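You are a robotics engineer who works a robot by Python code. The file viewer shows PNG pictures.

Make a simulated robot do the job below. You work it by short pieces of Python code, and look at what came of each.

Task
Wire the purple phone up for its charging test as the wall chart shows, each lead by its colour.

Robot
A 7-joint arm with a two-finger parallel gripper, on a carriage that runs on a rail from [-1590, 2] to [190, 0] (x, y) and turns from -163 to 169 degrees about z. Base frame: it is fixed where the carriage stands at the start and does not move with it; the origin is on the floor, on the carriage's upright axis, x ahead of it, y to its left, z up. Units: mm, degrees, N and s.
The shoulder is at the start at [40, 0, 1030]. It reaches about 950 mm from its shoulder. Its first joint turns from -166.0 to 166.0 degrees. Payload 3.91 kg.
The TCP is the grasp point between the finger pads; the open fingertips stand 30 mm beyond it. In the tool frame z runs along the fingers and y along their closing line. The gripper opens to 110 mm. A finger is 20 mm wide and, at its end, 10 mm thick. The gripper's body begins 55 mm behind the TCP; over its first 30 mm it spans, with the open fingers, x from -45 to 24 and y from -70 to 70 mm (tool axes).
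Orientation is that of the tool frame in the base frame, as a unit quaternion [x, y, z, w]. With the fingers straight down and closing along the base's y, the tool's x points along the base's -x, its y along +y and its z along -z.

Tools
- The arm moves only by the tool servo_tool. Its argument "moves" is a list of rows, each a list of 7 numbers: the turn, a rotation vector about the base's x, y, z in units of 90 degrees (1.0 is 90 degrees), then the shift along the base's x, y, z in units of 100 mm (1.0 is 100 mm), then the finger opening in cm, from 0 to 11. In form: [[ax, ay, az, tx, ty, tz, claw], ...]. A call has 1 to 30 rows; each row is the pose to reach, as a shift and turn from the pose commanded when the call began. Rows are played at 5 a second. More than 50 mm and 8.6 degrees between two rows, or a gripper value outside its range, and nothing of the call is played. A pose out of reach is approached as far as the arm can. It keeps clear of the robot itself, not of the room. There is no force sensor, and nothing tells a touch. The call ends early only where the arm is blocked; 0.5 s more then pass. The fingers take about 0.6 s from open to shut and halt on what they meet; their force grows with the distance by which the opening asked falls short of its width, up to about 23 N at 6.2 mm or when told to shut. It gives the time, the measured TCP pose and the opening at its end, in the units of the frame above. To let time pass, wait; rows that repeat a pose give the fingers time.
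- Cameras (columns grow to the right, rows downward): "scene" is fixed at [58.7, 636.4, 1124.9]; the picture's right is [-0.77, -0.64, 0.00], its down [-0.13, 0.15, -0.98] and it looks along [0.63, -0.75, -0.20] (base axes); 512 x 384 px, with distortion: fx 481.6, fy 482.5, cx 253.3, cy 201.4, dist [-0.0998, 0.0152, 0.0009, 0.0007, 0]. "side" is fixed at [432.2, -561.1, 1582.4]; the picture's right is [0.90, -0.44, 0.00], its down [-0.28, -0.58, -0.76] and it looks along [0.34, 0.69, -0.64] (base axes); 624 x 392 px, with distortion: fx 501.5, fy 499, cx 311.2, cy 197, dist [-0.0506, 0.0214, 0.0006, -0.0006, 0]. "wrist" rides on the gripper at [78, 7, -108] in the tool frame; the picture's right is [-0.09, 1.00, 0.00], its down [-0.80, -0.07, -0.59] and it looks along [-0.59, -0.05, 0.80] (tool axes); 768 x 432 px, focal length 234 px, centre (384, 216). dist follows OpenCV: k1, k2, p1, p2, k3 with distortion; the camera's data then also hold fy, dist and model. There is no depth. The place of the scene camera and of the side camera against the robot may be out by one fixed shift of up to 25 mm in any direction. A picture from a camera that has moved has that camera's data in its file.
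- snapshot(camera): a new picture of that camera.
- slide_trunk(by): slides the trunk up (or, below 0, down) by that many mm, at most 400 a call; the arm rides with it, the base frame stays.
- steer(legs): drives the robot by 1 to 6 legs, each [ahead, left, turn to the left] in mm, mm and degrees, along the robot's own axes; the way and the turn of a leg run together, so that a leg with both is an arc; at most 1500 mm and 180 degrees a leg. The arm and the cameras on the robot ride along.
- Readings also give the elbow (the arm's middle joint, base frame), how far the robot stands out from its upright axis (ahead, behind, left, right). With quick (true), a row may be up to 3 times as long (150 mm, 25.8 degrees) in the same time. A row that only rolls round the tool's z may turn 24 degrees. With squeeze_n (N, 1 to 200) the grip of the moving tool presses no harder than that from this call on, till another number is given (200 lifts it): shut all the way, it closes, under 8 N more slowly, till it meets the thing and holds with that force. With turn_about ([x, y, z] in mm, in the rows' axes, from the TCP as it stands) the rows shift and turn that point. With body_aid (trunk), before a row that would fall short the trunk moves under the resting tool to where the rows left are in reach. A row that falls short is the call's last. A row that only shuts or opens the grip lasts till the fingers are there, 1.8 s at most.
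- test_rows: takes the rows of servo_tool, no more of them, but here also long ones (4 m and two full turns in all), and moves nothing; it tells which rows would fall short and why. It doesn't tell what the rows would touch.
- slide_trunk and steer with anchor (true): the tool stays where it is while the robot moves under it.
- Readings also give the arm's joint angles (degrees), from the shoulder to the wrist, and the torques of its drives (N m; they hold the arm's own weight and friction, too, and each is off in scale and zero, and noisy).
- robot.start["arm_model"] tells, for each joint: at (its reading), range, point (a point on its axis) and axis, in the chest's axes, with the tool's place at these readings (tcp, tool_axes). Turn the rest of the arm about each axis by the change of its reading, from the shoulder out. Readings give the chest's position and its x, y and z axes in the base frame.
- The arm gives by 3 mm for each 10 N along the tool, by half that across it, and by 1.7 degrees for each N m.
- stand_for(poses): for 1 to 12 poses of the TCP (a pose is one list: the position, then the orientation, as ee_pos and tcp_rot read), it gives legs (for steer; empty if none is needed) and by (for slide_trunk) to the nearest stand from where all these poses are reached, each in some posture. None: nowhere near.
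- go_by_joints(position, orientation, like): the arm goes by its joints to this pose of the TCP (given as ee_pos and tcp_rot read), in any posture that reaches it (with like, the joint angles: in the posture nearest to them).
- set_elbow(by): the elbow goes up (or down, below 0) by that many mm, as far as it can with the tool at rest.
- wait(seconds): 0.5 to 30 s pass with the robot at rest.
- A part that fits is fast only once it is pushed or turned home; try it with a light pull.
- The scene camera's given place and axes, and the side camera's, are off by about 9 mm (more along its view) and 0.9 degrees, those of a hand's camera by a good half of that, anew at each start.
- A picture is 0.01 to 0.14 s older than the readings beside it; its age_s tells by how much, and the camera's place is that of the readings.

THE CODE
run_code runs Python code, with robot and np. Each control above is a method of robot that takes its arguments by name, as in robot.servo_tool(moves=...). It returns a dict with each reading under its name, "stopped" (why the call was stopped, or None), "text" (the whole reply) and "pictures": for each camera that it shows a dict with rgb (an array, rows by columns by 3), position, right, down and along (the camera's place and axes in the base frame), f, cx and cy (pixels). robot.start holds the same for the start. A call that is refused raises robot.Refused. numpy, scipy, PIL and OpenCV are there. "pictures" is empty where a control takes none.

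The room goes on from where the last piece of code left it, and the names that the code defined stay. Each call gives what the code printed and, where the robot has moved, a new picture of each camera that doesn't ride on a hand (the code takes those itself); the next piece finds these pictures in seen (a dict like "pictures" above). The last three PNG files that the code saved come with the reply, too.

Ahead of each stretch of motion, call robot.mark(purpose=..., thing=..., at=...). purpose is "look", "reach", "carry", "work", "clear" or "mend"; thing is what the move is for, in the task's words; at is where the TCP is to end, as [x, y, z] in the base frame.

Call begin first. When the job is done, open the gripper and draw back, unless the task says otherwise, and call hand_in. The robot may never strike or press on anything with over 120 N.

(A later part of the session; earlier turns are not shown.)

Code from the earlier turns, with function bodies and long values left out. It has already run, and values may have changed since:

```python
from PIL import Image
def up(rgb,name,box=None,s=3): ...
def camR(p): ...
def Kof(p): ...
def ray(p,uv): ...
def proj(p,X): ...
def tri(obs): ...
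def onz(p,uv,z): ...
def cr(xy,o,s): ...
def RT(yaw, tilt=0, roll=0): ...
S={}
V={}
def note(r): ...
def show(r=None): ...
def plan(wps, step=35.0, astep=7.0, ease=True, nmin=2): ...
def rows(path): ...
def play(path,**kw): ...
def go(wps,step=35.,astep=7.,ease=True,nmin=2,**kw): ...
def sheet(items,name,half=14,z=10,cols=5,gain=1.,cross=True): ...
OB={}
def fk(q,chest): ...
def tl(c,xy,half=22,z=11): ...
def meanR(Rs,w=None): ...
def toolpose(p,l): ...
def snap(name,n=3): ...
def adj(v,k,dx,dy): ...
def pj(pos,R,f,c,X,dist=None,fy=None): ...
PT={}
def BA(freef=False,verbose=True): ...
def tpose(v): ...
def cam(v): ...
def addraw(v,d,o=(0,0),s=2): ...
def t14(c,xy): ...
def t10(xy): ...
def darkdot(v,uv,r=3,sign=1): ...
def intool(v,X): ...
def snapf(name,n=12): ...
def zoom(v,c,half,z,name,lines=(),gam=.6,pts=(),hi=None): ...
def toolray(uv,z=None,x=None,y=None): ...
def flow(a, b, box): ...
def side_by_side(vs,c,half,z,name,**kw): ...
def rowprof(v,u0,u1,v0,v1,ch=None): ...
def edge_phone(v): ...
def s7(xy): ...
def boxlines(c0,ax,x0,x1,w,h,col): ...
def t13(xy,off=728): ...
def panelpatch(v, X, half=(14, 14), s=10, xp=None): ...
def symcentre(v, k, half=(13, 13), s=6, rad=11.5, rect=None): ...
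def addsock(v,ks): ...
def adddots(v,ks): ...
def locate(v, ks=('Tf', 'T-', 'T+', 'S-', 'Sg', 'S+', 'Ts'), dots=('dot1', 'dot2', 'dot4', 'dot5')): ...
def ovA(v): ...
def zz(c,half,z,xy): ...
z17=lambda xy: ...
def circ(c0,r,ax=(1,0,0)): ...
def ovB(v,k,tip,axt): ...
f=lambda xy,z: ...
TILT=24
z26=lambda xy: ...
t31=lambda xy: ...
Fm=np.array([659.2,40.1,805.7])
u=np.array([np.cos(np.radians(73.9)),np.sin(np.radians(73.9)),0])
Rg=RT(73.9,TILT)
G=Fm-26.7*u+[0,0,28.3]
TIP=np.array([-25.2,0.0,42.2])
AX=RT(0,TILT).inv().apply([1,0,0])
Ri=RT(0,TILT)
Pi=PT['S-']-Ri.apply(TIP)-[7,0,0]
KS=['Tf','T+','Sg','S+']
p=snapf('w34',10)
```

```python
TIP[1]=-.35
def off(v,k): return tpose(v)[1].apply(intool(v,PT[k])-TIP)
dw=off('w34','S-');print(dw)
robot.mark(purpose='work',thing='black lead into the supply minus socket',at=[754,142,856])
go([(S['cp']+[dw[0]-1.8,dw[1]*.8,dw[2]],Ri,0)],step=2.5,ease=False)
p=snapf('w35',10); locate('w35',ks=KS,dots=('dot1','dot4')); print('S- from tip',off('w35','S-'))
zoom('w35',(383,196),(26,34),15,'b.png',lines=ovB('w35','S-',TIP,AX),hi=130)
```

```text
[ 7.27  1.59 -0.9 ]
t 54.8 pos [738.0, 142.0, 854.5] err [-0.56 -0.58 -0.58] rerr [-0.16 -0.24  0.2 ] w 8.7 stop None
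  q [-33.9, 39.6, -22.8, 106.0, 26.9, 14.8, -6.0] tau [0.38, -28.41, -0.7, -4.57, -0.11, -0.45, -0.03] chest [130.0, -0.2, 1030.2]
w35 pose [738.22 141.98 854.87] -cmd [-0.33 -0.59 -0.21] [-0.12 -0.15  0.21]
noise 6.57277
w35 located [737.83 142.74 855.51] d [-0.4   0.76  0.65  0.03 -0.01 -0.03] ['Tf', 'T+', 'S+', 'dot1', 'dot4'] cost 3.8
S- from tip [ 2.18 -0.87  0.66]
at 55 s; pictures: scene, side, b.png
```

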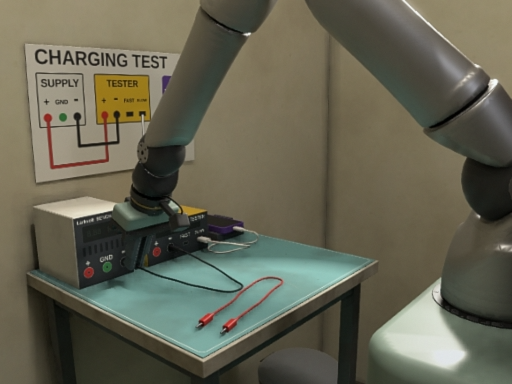

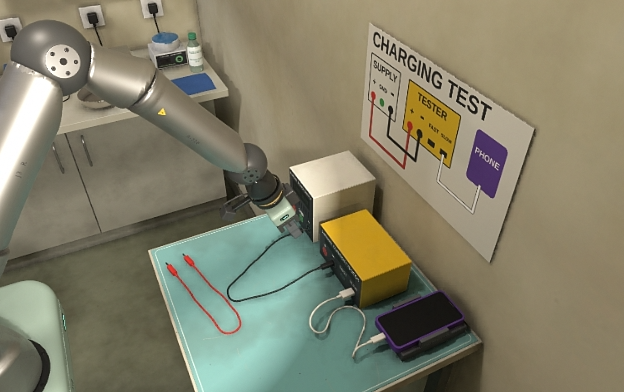

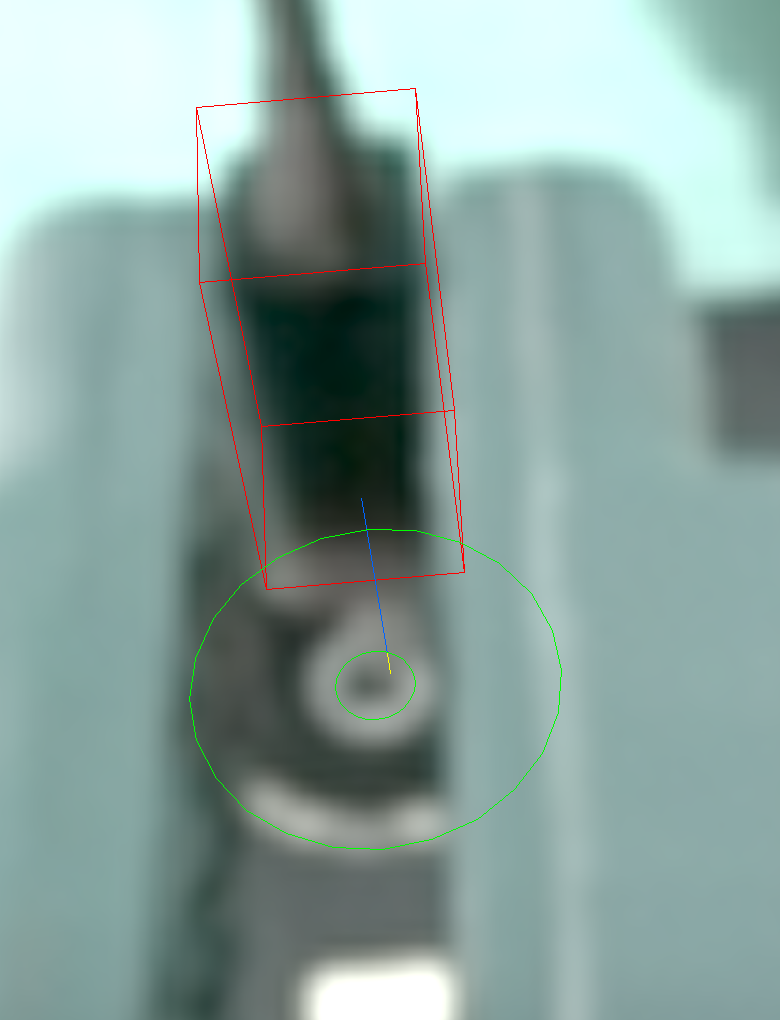

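```python
c0=S['cp'].copy()
play([(c0+[.6,-.7,.4],Ri,0)]+[(c0+[x,-.7,.4],Ri,0) for x in(2,4.5,7.5,10.5)])
p=snapf('w36',6); locate('w36',ks=KS,dots=('dot1','dot4')); print('S- from tip',off('w36','S-'),'plug',flow('w35','w36',(370,164,386,182)))
zoom('w36',(383,196),(26,34),15,'b.png',lines=ovB('w36','S-',TIP,AX),hi=130)
```

```text
t 56.0 pos [747.5, 141.3, 856.7] err [-1.56 -0.58  1.22] rerr [-0.11  0.1  -0.02] w 8.7 stop None
  q [-33.5, 40.4, -23.0, 104.2, 26.7, 16.3, -5.8] tau [0.48, -29.14, -0.9, -6.94, -0.15, -1.19, -0.03] chest [129.7, -0.3, 1030.2]
w36 pose [747.19 141.03 856.97] -cmd [-1.87 -0.84  1.49] [-0.06  0.14  0.01]
noise 6.3070326
w36 located [746.08 141.78 856.58] d [-1.12  0.74 -0.39 -0.01  0.01 -0.  ] ['Tf', 'T+', 'S+', 'dot1', 'dot4'] cost 4.5
S- from tip [-5.91  0.2  -0.2 ] plug [-0.01 -0.25]
at 56 s; pictures: scene, side, b.png
```

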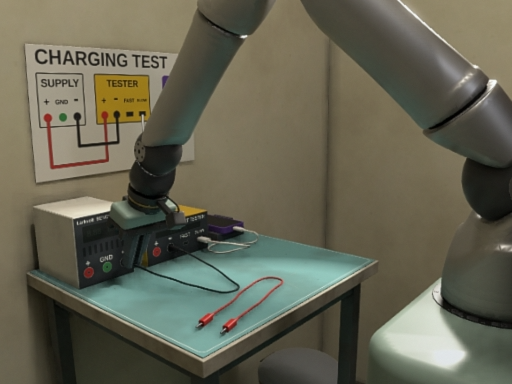

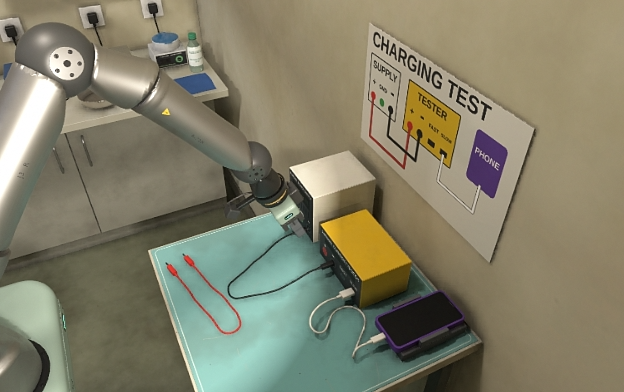

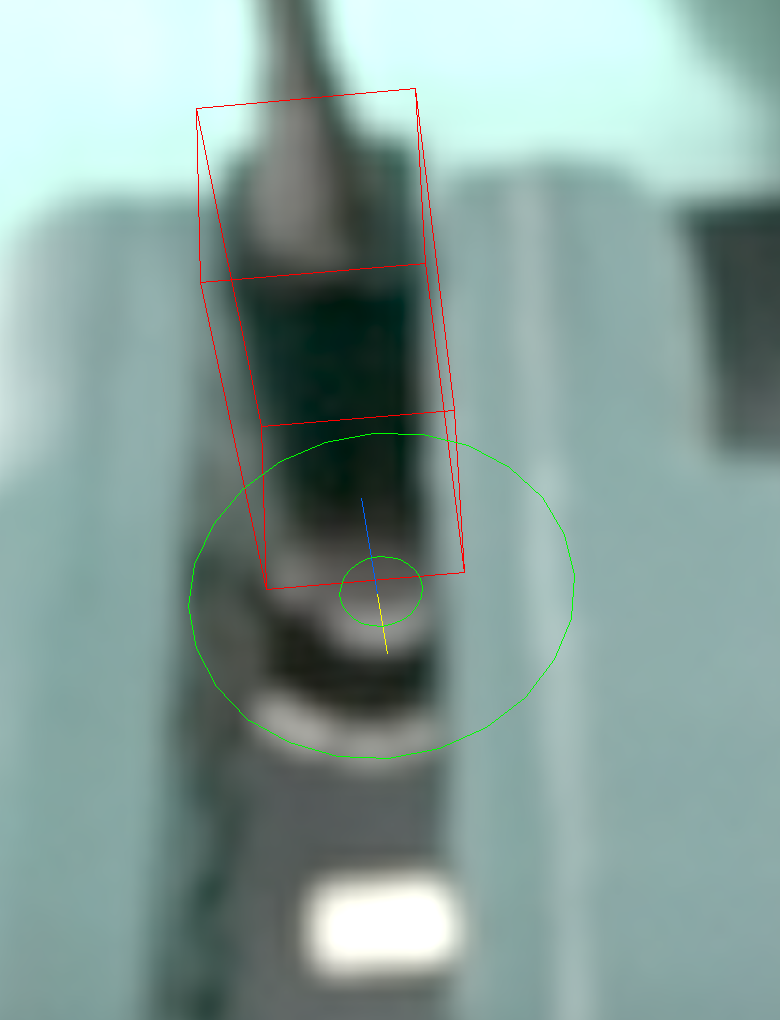

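```python
go([(S['cp']+[11.8,0,.3],Ri,0)],step=3.2,ease=False)
p=snapf('w37',6); locate('w37',ks=KS,dots=('dot1','dot4')); print('S- from tip',off('w37','S-'),'plug',flow('w35','w37',(370,164,386,182)))
zoom('w37',(383,196),(26,34),15,'b.png',lines=ovB('w37','S-',TIP,AX),hi=130)
up(seen['side']['rgb'],'a.png',(240,170,340,270),9)
```

```text
t 56.9 pos [754.2, 141.4, 856.5] err [-6.66 -0.48  0.72] rerr [-0.14  0.93  0.09] w 8.7 stop None
  q [-33.3, 41.5, -23.4, 102.0, 26.3, 18.4, -5.4] tau [1.22, -30.68, -2.46, -11.25, 0.11, -3.81, 0.05] chest [128.8, -0.1, 1030.8]
w37 pose [753.74 141.65 856.07] -cmd [-7.12 -0.23  0.29] [-0.1   0.9   0.06]
noise 5.9731174
w37 located [752.59 141.78 856.79] d [-1.15  0.13  0.72 -0.04  0.01 -0.03] ['Tf', 'T+', 'S+', 'dot1', 'dot4'] cost 4.5
S- from tip [-12.05   0.22   0.12] plug [-0.21 -0.59]
at 57 s; pictures: scene, side, b.png, a.png
```

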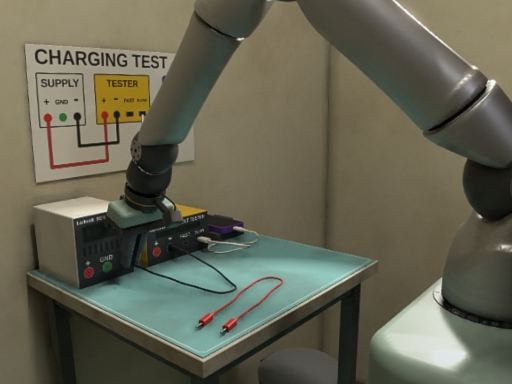

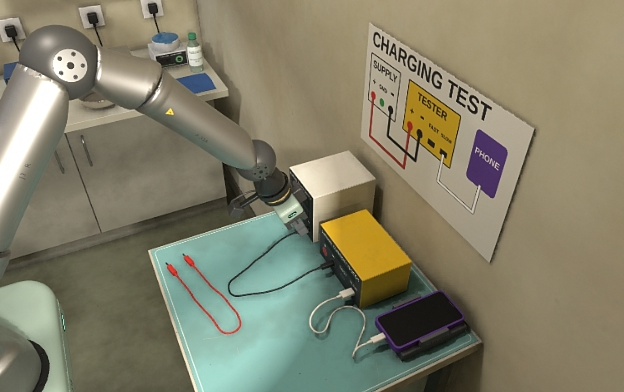

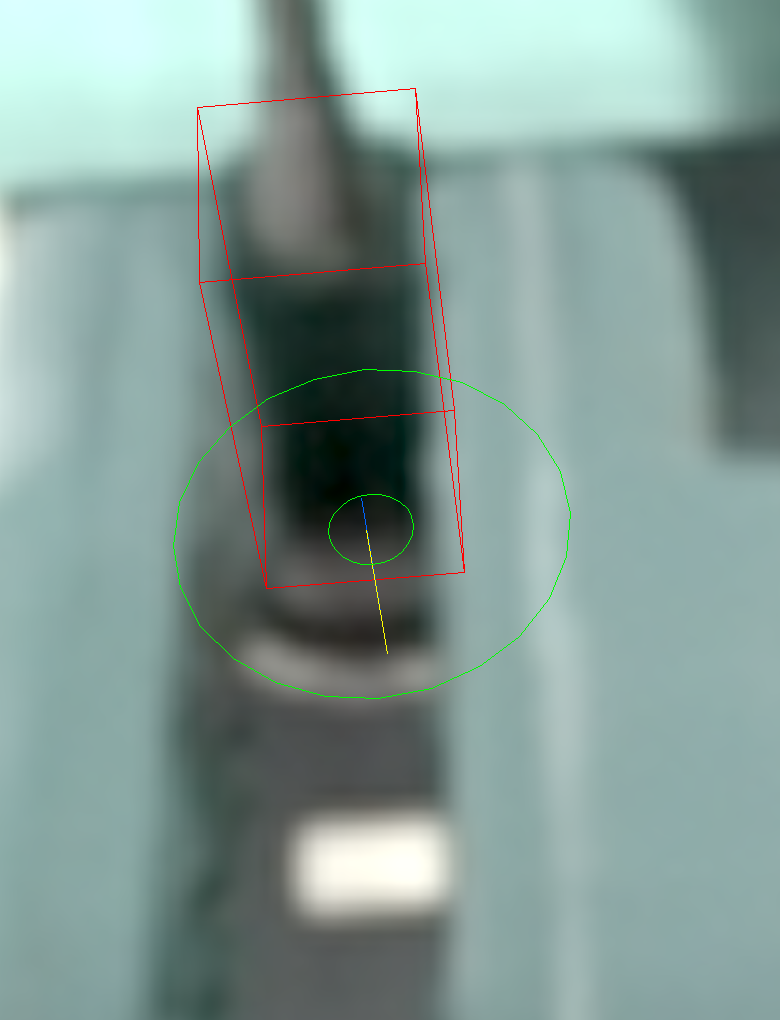

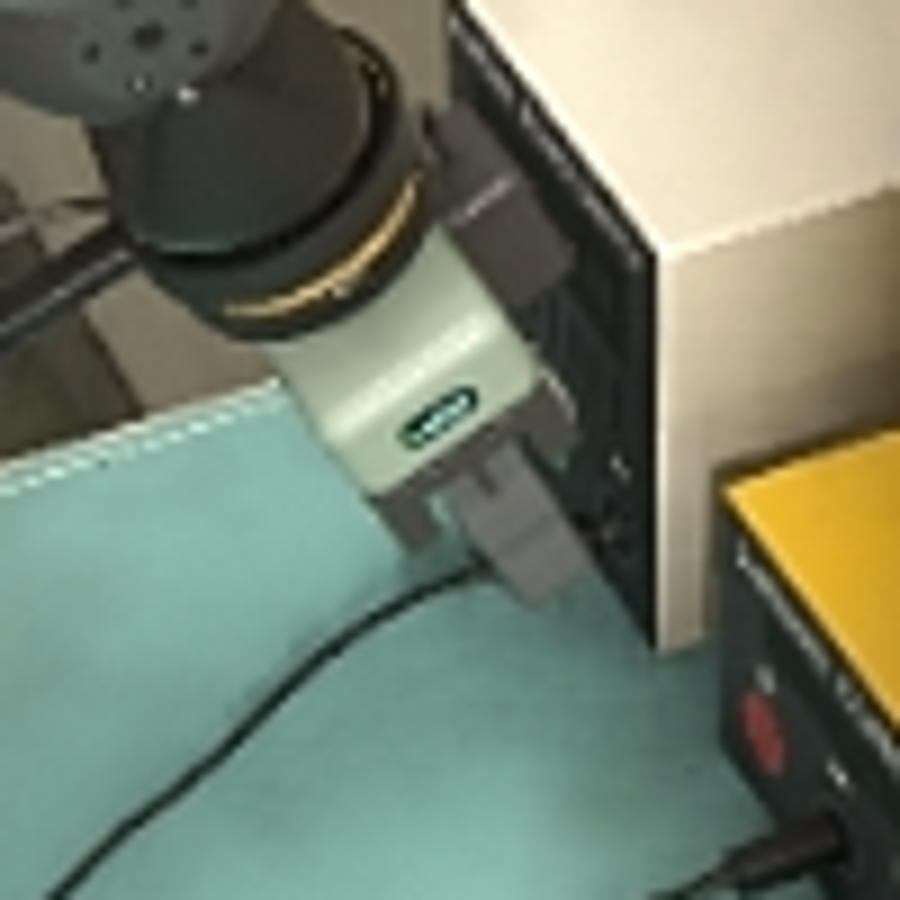

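```python
robot.mark(purpose='work',thing='black lead, light pull at the supply',at=[752,141.8,856])
go([(np.array([751.8,141.8,855.9]),Ri,0)],step=4.5,ease=False)
p=snapf('w38',6); locate('w38',ks=KS,dots=('dot1','dot4')); print('S- from tip',off('w38','S-'),'plug',flow('w37','w38',(372,172,384,182)),'label',flow('w37','w38',(375,213,386,226)))
side_by_side(['w35','w37','w38'],(382,196),(16,34),14,'a.png',hi=130)
zoom('w14',(550,185),(48,36),13,'b.png',gam=1)
zoom('w5',(640,228),(62,34),11,'c.png',gam=1)
V['side38']=seen['side']; print(np.abs(V['side38']['rgb'][248:282,160:200].astype(float)-V['side14']['rgb'][248:282,160:200]).max())
```

```text
t 57.7 pos [753.8, 141.3, 856.1] err [ 2.  -0.5  0.2] rerr [0.  0.1 0. ] w 8.7 stop None
  q [-33.0, 40.9, -22.8, 103.1, 26.6, 16.7, -5.7] tau [0.24, -30.18, -0.59, -5.29, -0.02, -0.48, 0.03] chest [131.0, -0.6, 1029.9]
w38 pose [752.93 141.91 855.58] -cmd [ 1.13  0.11 -0.32] [0.06 0.08 0.02]
noise 3.8222215
w38 located [752.1  141.8  856.32] d [-0.83 -0.1   0.74 -0.03  0.   -0.06] ['Tf', 'T+', 'S+', 'dot1', 'dot4'] cost 3.7
S- from tip [-11.97   0.16   0.02] plug [0.03 0.  ] label [0.09 0.28]
38.0
at 58 s; pictures: scene, side, a.png, b.png, c.png
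```

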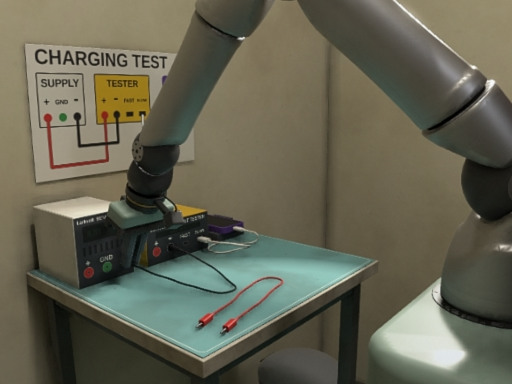

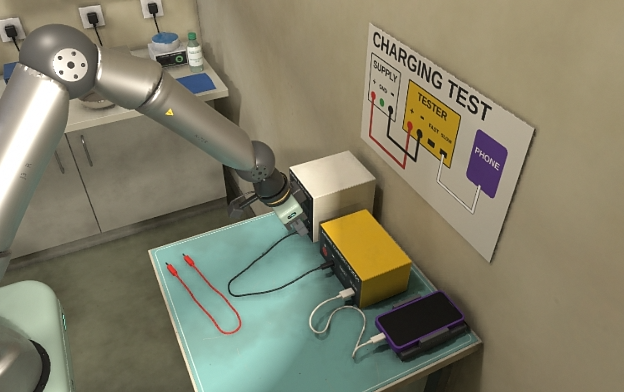

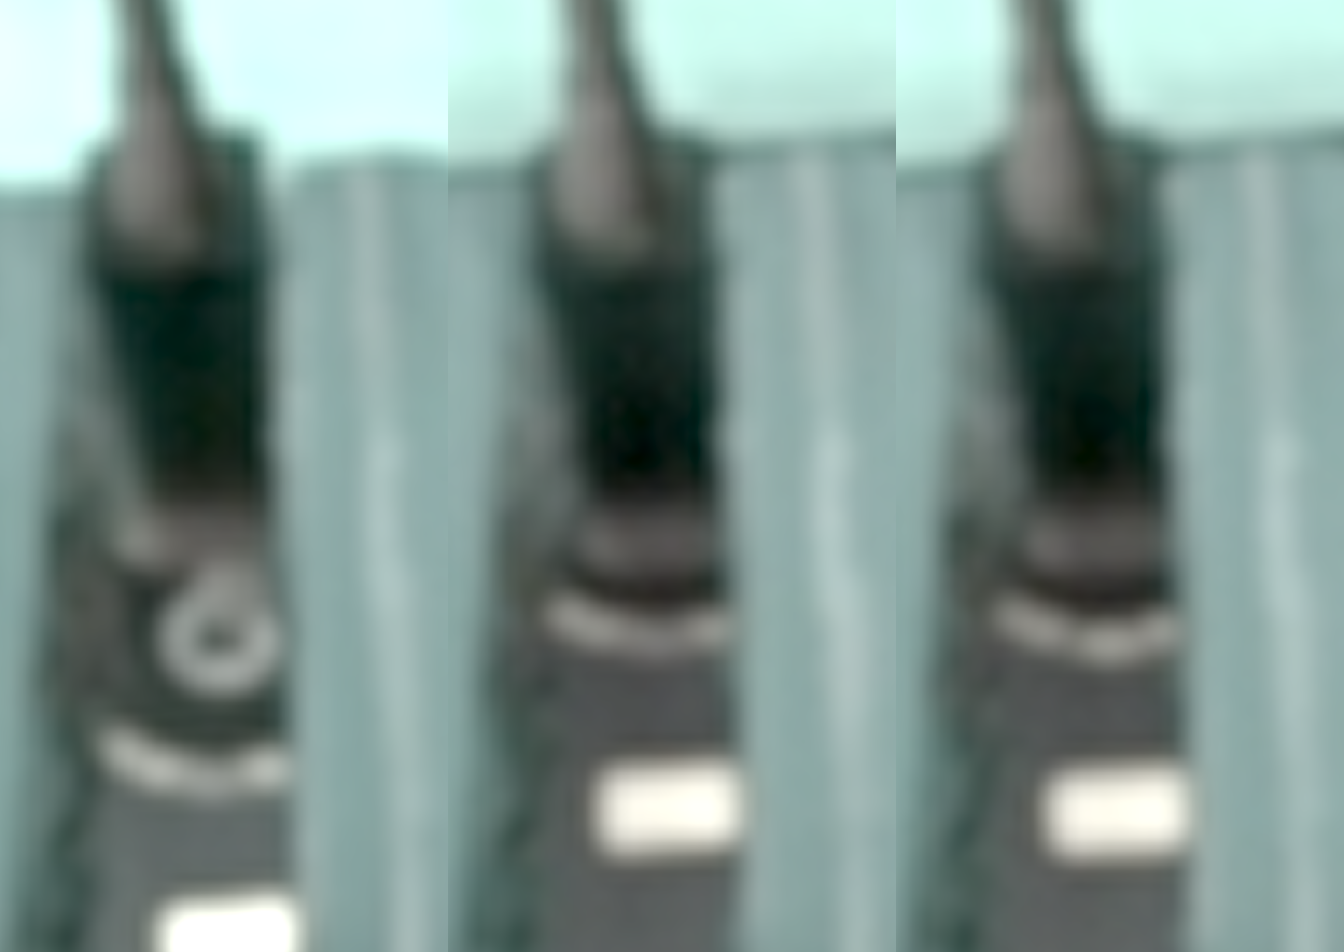

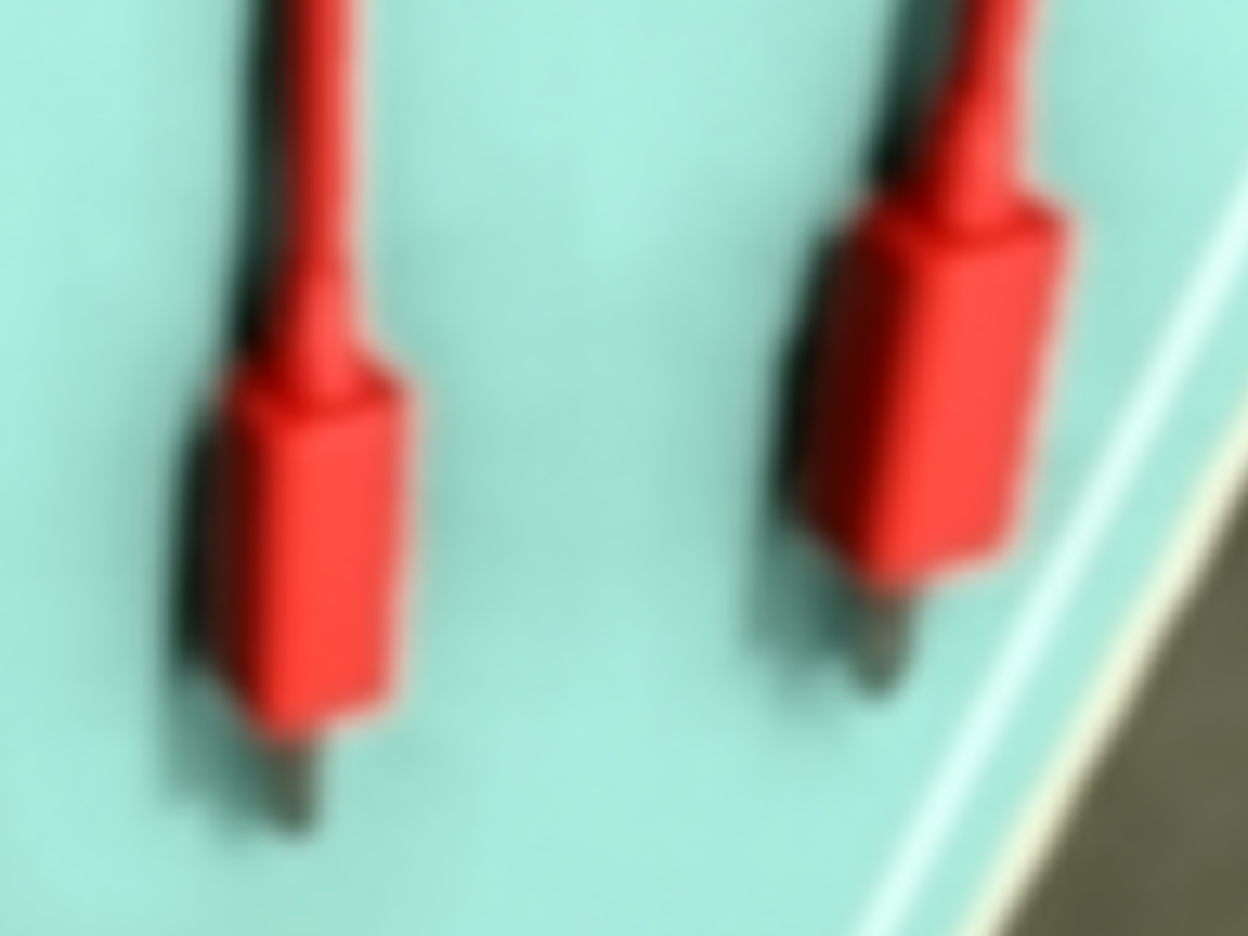

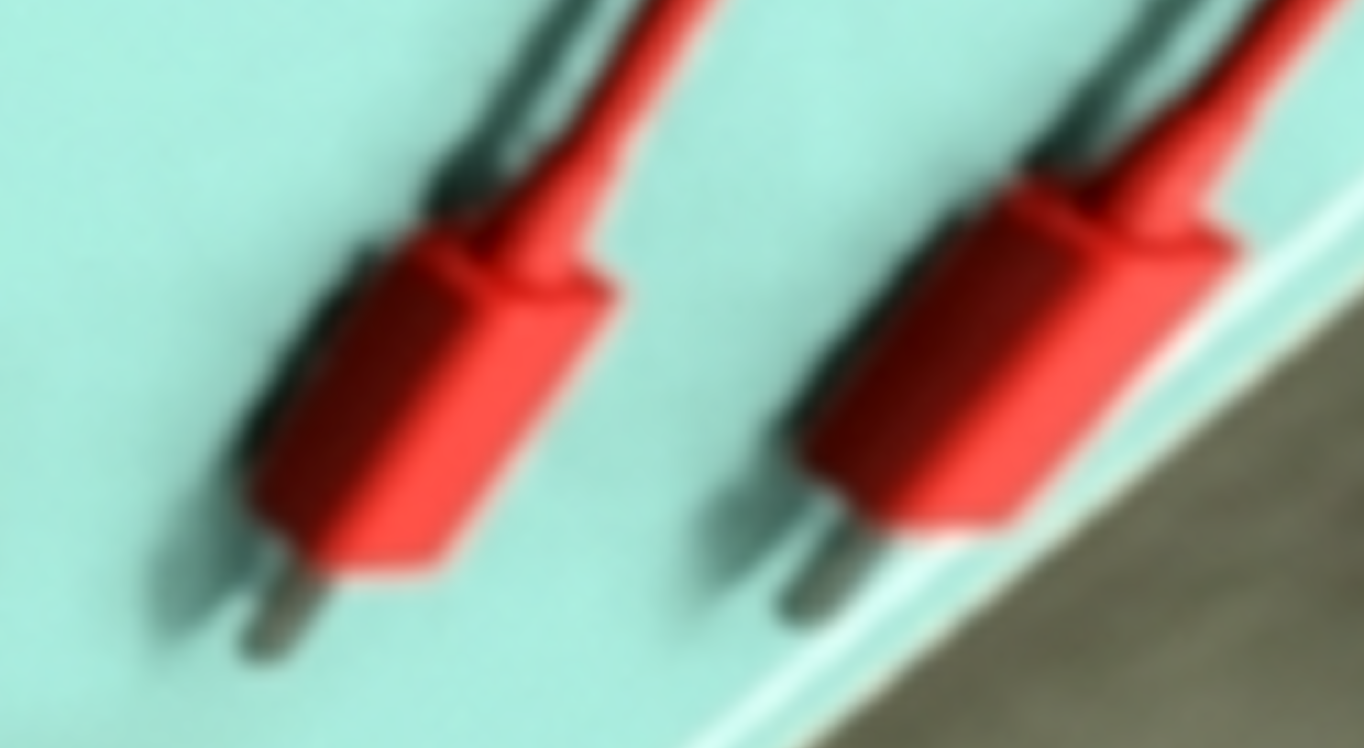

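```python
go([(np.array([750.3,141.8,855.9]),Ri,0)],step=4.5,ease=False,nmin=1)
p=snapf('w39',6); locate('w39',ks=KS,dots=('dot1','dot4')); print('S- from tip',off('w39','S-'),'plug',flow('w38','w39',(372,172,384,182)),'label',flow('w38','w39',(375,213,386,226)))
c=cam('w14');f=lambda xy,z:onz(c,zz((550,185),(48,36),13,xy),z)
RED={}
for nm,tp,ft,rt,bt in(('A',(297,835),(333,720),(343,412),(325,262)),('B',(874,695),(945,574),(1000,238),(1000,85))):
    T=f(tp,805.6);Fm=f(ft,810.6);Rm=f(rt,810.6);B=f(bt,805.6);d=Fm-Rm;d2=T-B
    print(nm,T,Fm,Rm,B,np.degrees(np.arctan2(d[1],d[0])),np.degrees(np.arctan2(d2[1],d2[0])))
    RED[nm]=(np.array([Fm[0],Fm[1],805.6]),(np.degrees(np.arctan2(d[1],d[0]))+np.degrees(np.arctan2(d2[1],d2[0])))/2)
print(flow('side14','side38',(180,250,200,272)),flow('side14','side38',(163,260,182,282)))
```

```text
t 58.1 pos [753.8, 140.9, 855.9] err [ 3.5 -0.9  0. ] rerr [ 0.   -0.24  0.  ] w 8.7 stop None
  q [-33.1, 40.8, -22.8, 103.3, 26.6, 16.2, -5.7] tau [0.14, -29.58, -0.38, -4.02, -0.05, 0.16, -0.01] chest [131.0, -0.5, 1029.9]
w39 pose [753.02 141.5  855.77] -cmd [ 2.72 -0.3  -0.13] [ 0.03 -0.26 -0.02]
noise 4.6969905
w39 located [751.95 141.75 856.05] d [-1.07  0.25  0.29 -0.01  0.01 -0.05] ['Tf', 'T+', 'S+', 'dot1', 'dot4'] cost 3.5
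S- from tip [-11.99   0.24   0.05] plug [-0.01  0.05] label [0.03 0.11]
A [515.13 209.41 805.6 ] [519.08 195.34 810.6 ] [525.9  170.14 810.6 ] [527.17 161.54 805.6 ] 105.13321878099536 104.11849941300751
B [476.53 199.31 805.6 ] [480.26 185.75 810.6 ] [487.34 160.1  810.6 ] [487.54 151.79 805.6 ] 105.4277270757444 103.03657412999601
[0.01 0.04] [0.01 0.03]
at 58 s; pictures: scene, side
```

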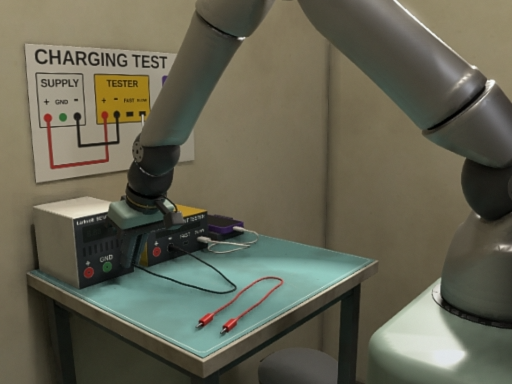

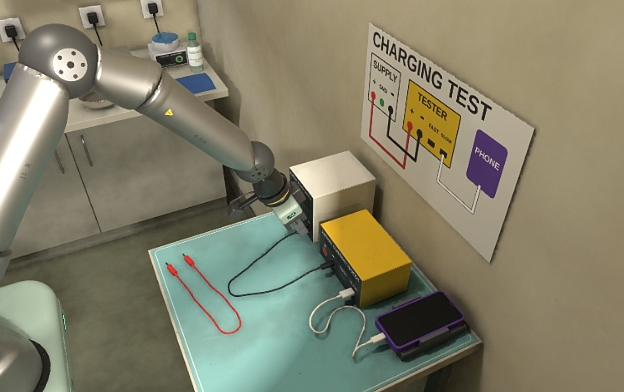

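```python
Fm,yaw=RED['A']; yaw=104.8; u=np.array([np.cos(np.radians(yaw)),np.sin(np.radians(yaw)),0]);Rg=RT(yaw,TILT)
G=Fm-26.7*u+[0,0,28.3]; pre=G+[0,0,38]-13*u; print(G)
wps=[((738,142,882),RT(2,TILT),26),((640,148,905),RT(48,TILT),28),((555,152,890),RT(92,TILT),28),(pre,Rg,28)]
print(robot.test_rows(moves=rows(plan(wps,34,7.8)+[(G,Rg,28),(np.array([600,130,890.]),RT(50,TILT),0),(np.array([755,64.5,856.]),RT(0,TILT),0)]))['text'])
robot.mark(purpose='clear',thing='black lead, second plug',at=[738,142,882])
play([(np.array([752.5,141.8,856.1]),Ri,26.)])
robot.mark(purpose='reach',thing='red lead, first plug',at=[float(x) for x in G])
go(wps,step=34,astep=7.8)
p=snapf('w40',6); up(p['rgb'],'a.png',None,2); up(p['rgb'],'b.png',(324,110,444,220),10)
```

```text
[525.9  169.53 833.9 ]
every row is in reach
t 58.8 pos [752.4, 141.4, 857.0] err [-0.1 -0.4  0.9] rerr [ 0.   -0.24  0.  ] w 25.8 stop None
  q [-33.0, 40.7, -22.8, 103.3, 26.6, 16.2, -5.7] tau [0.36, -28.73, -1.19, -5.04, -0.17, -0.31, 0.04] chest [130.6, -0.5, 1030.0]
t 62.4 pos [529.1, 157.1, 873.0] err [-0.12  0.14  1.1 ] rerr [ 0.11  0.12 -0.07] w 27.1 stop None
  q [20.2, 28.7, 36.2, 128.6, 15.6, 29.4, -105.8] tau [-0.07, -19.61, 4.26, -3.54, 0.04, 0.25, 0.06] chest [130.7, -0.6, 1030.1]
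w40 pose [529.62 156.31 872.28] -cmd [ 0.4  -0.65  0.38] [ 0.05  0.12 -0.03]
noise 6.1071258
at 62 s; pictures: scene, side, a.png, b.png
```

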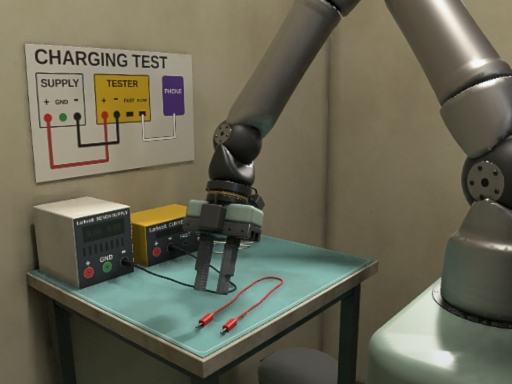

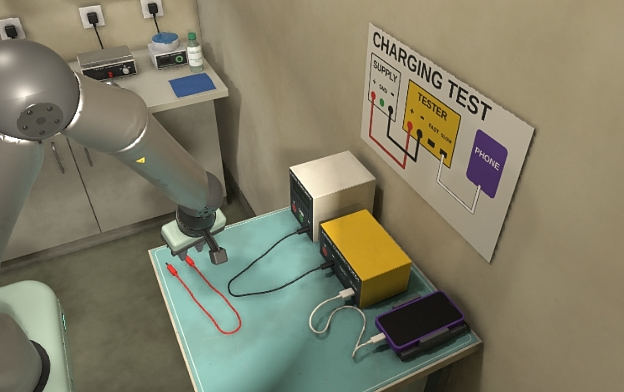

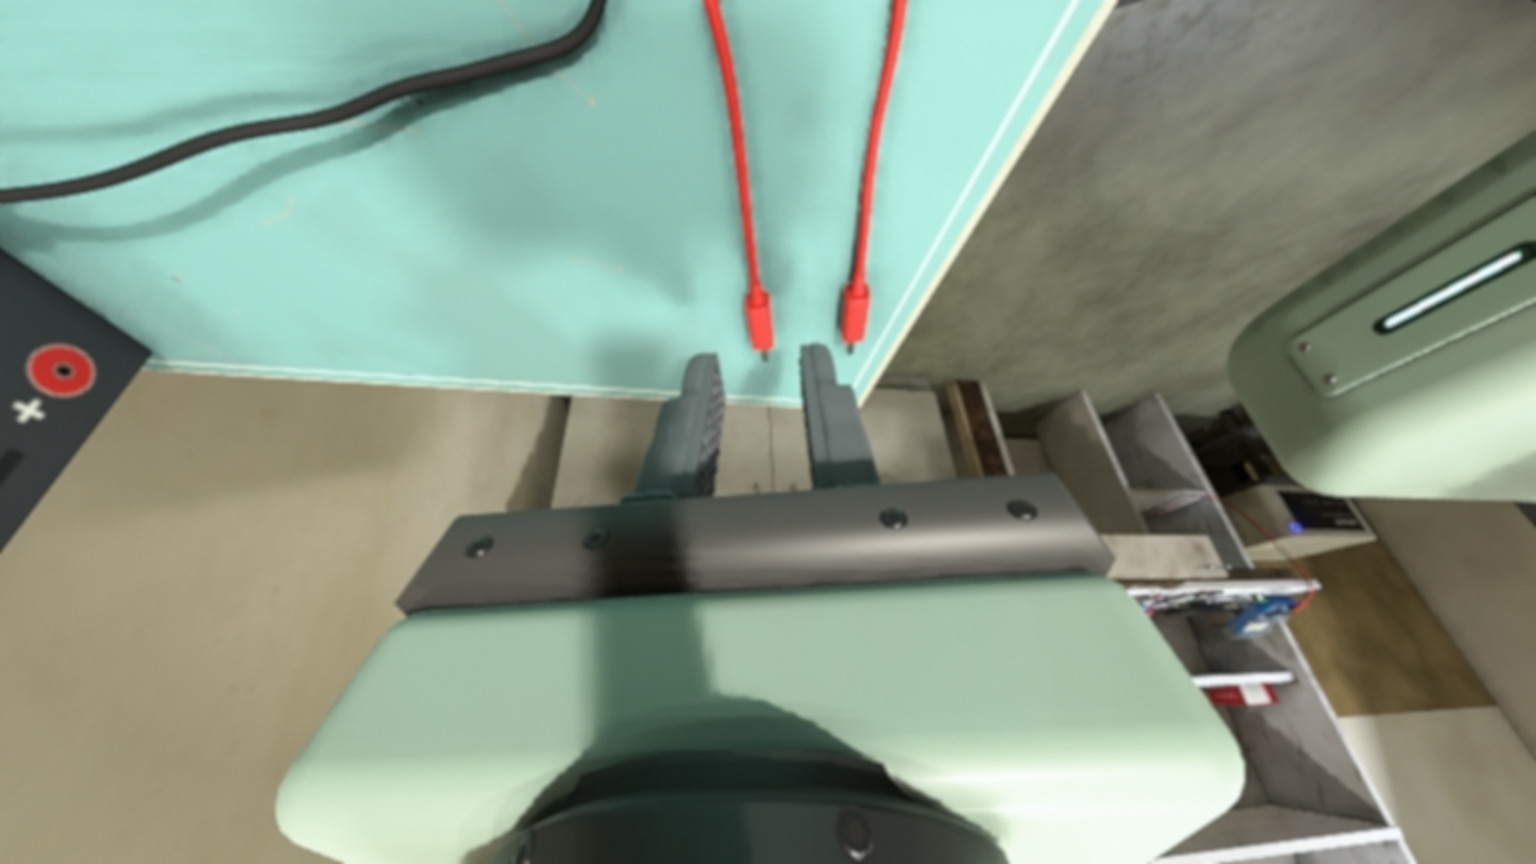

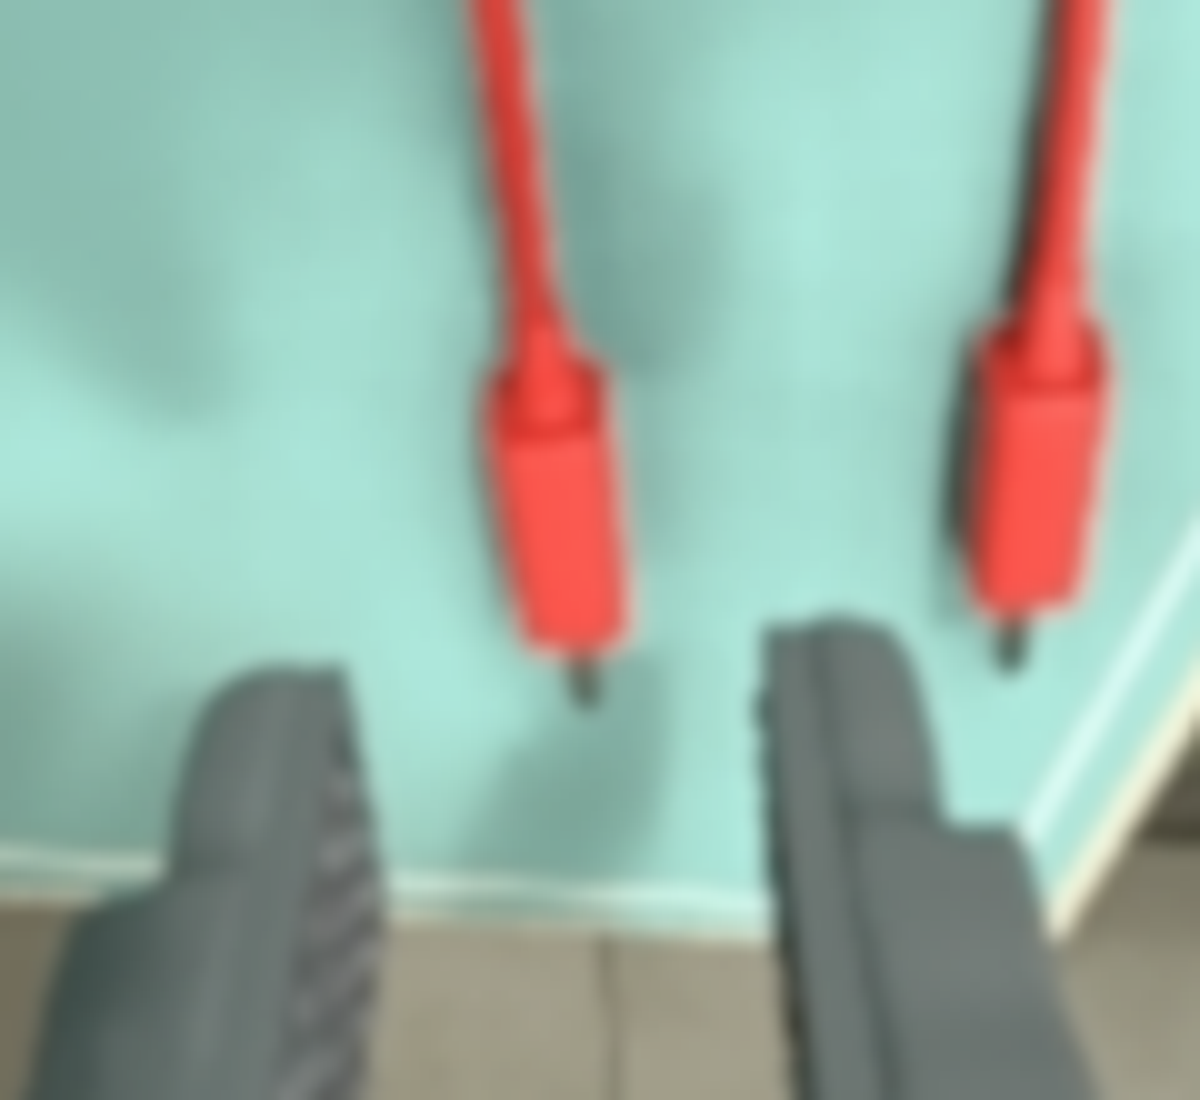

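```python
locate('w40',ks=['S+'],dots=('dot2',))
c=cam('w40');c14=cam('w14');z14=lambda xy:zz((550,185),(48,36),13,xy)
for nm,a,b in(('tipA',(585,705),(297,835)),('ftA',(578,653),(333,720)),('rtA',(548,437),(343,412)),('tipB',(1010,668),(874,695)),('ftB',(1033,611),(945,574)),('rtB',(1058,395),(1000,238))):
    print(nm,tri([(c,t31(a)),(c14,z14(b))]),onz(c,t31(a),805.6 if nm[0]=='t' else 810.6))
def avg(cn,name,n=10):
    ps=[robot.snapshot(camera=cn)['pictures'][cn] for i in range(n)];p=dict(ps[0]);p['rgbf']=np.mean([q['rgb'].astype(np.float32) for q in ps],0);p['rgb']=p['rgbf'].astype(np.uint8);V[name]=p
avg('side','side40')
def seated(k): return boxlines(PT[k],[1,0,0],-26,0,10,10,(255,0,0))
ims=[zoom('side40',proj(cam('side40'),PT[k]-[13,0,0]),(16,12),22,None,lines=seated(k),hi=150) for k in('S-','T-')]
W=Image.new('RGB',(704*2,528));[W.paste(i,(704*n,0)) for n,i in enumerate(ims)];W.save('a.png')
zoom('w34',(248,214),(28,22),20,'b.png',lines=seated('T-'),hi=130)
```

```text
w40 located [528.95 155.88 872.03] d [-0.68 -0.43 -0.25  0.01  0.   -0.01] ['S+', 'dot2'] cost 2.7
tipA (array([515.7 , 208.79, 806.37]), array([0.03, 0.03])) [515.52 209.71 805.6 ]
ftA (array([518.92, 195.5 , 810.81]), array([0.31, 0.31])) [518.66 196.16 810.6 ]
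rtA (array([525.36, 170.62, 809.95]), array([0.12, 0.12])) [525.41 170.11 810.6 ]
tipB (array([476.45, 199.38, 805.62]), array([0.08, 0.08])) [476.36 199.51 805.6 ]
ftB (array([479.25, 186.49, 809.72]), array([0.17, 0.17])) [479.56 185.71 810.6 ]
rtB (array([486.11, 160.9 , 809.7 ]), array([0.39, 0.39])) [486.22 160.5  810.6 ]
at 62 s; pictures: a.png, b.png
```

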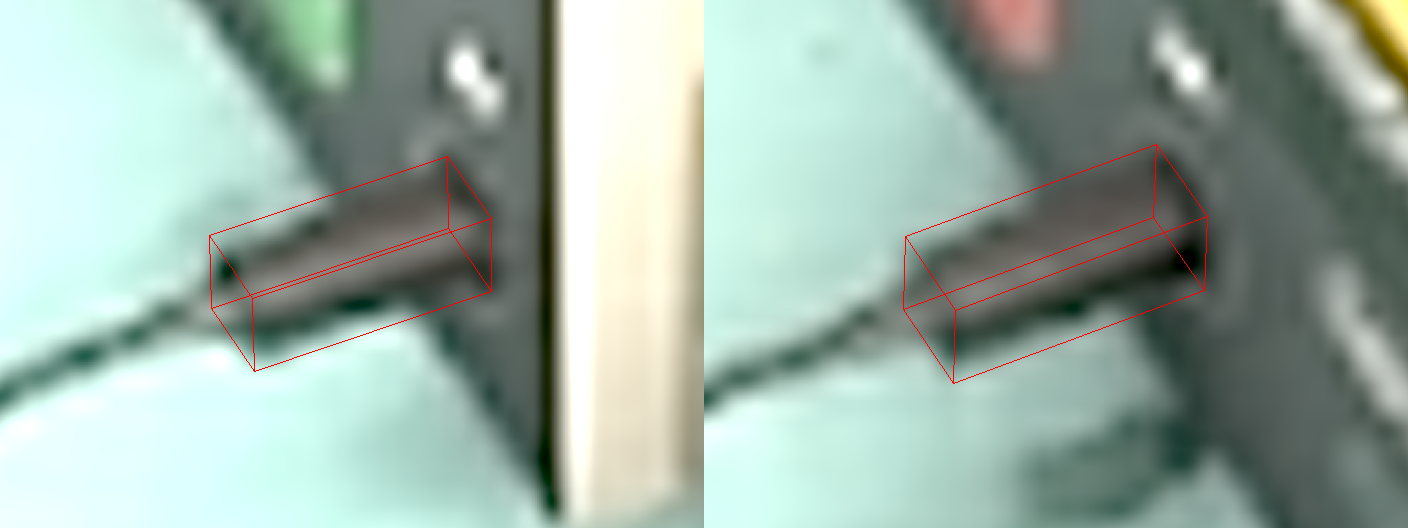

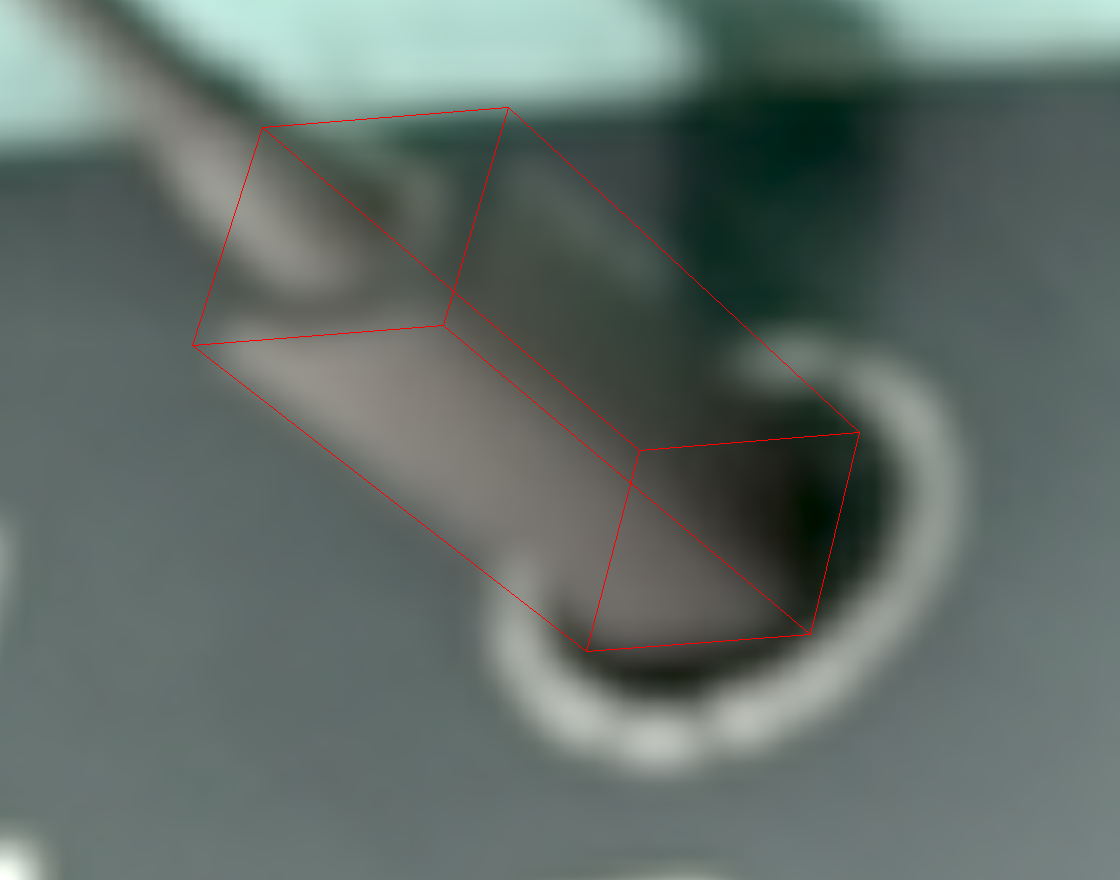

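```python
Fm=np.array([518.9,195.7,805.7]);yaw=104.5;u=np.array([np.cos(np.radians(yaw)),np.sin(np.radians(yaw)),0]);Rg=RT(yaw,TILT)
G=Fm-26.7*u+[0,0,28.3]
robot.mark(purpose='reach',thing='red lead, first plug',at=[float(x) for x in G])
go([(G+[0,.3,13]-2*u,Rg,27),(G+[0,.3,-.6],Rg,26)],step=14)
p=snapf('w41',6); locate('w41',ks=['S+'],dots=('dot2',)); print('front',intool('w41',Fm),'tip',intool('w41',Fm+14*u))
zoom('w41',(382,190),(30,38),12,'a.png',gam=.7)
```

```text
t 63.6 pos [527.3, 170.9, 833.4] err [1.71 0.75 0.  ] rerr [0.11 0.12 0.23] w 27.1 stop None
  q [16.3, 34.6, 34.2, 128.6, 13.9, 23.1, -104.5] tau [-0.02, -20.64, 4.53, -2.92, -0.09, 0.11, 0.04] chest [130.6, -0.6, 1030.1]
w41 pose [527.64 170.52 833.96] -cmd [2.05 0.37 0.56] [0.03 0.11 0.21]
noise 3.1116102
w41 located [527.49 170.22 833.66] d [-0.14 -0.3  -0.3   0.    0.02 -0.02] ['dot2'] cost 0.6
front [-13.09   1.79  36.48] tip [-25.87   1.75  42.19]
at 64 s; pictures: scene, side, a.png
```

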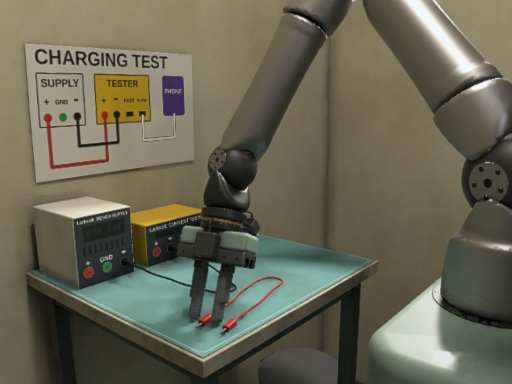

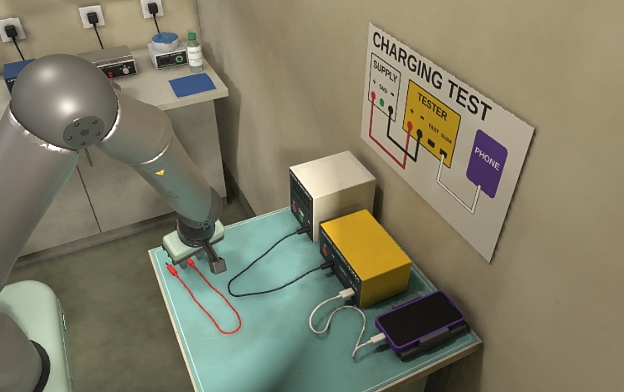

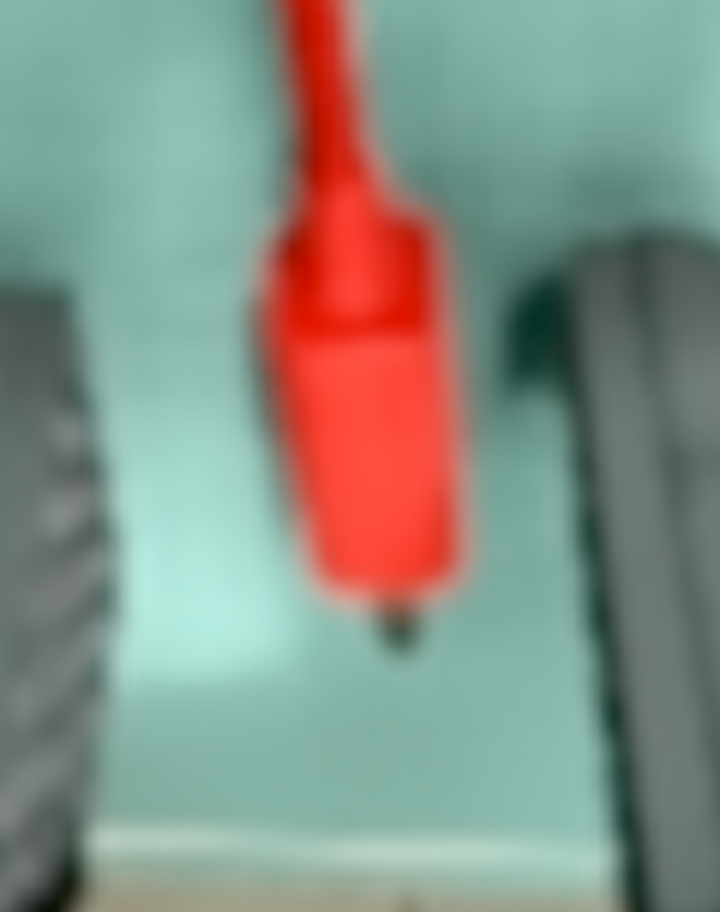

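```python
play([(S['cp']+Rg.apply([0,1.2,0]),Rg,0.)])
p=snapf('w42',8)
side_by_side(['w33','w41','w42'],(382,190),(16,30),15,'a.png',gam=.7)
```

```text
t 64.2 pos [526.5, 172.0, 834.0] err [2.08 2.15 0.6 ] rerr [0.   0.21 0.16] w 8.6 stop None
  q [16.4, 34.6, 34.3, 128.8, 14.0, 22.9, -104.5] tau [0.34, -21.42, 4.41, -3.17, 0.0, 0.25, 0.04] chest [130.7, -0.6, 1030.1]
w42 pose [526.51 170.87 833.8 ] -cmd [2.08 1.02 0.4 ] [0.01 0.17 0.15]
noise 6.2035127
at 64 s; pictures: scene, side, a.png
```

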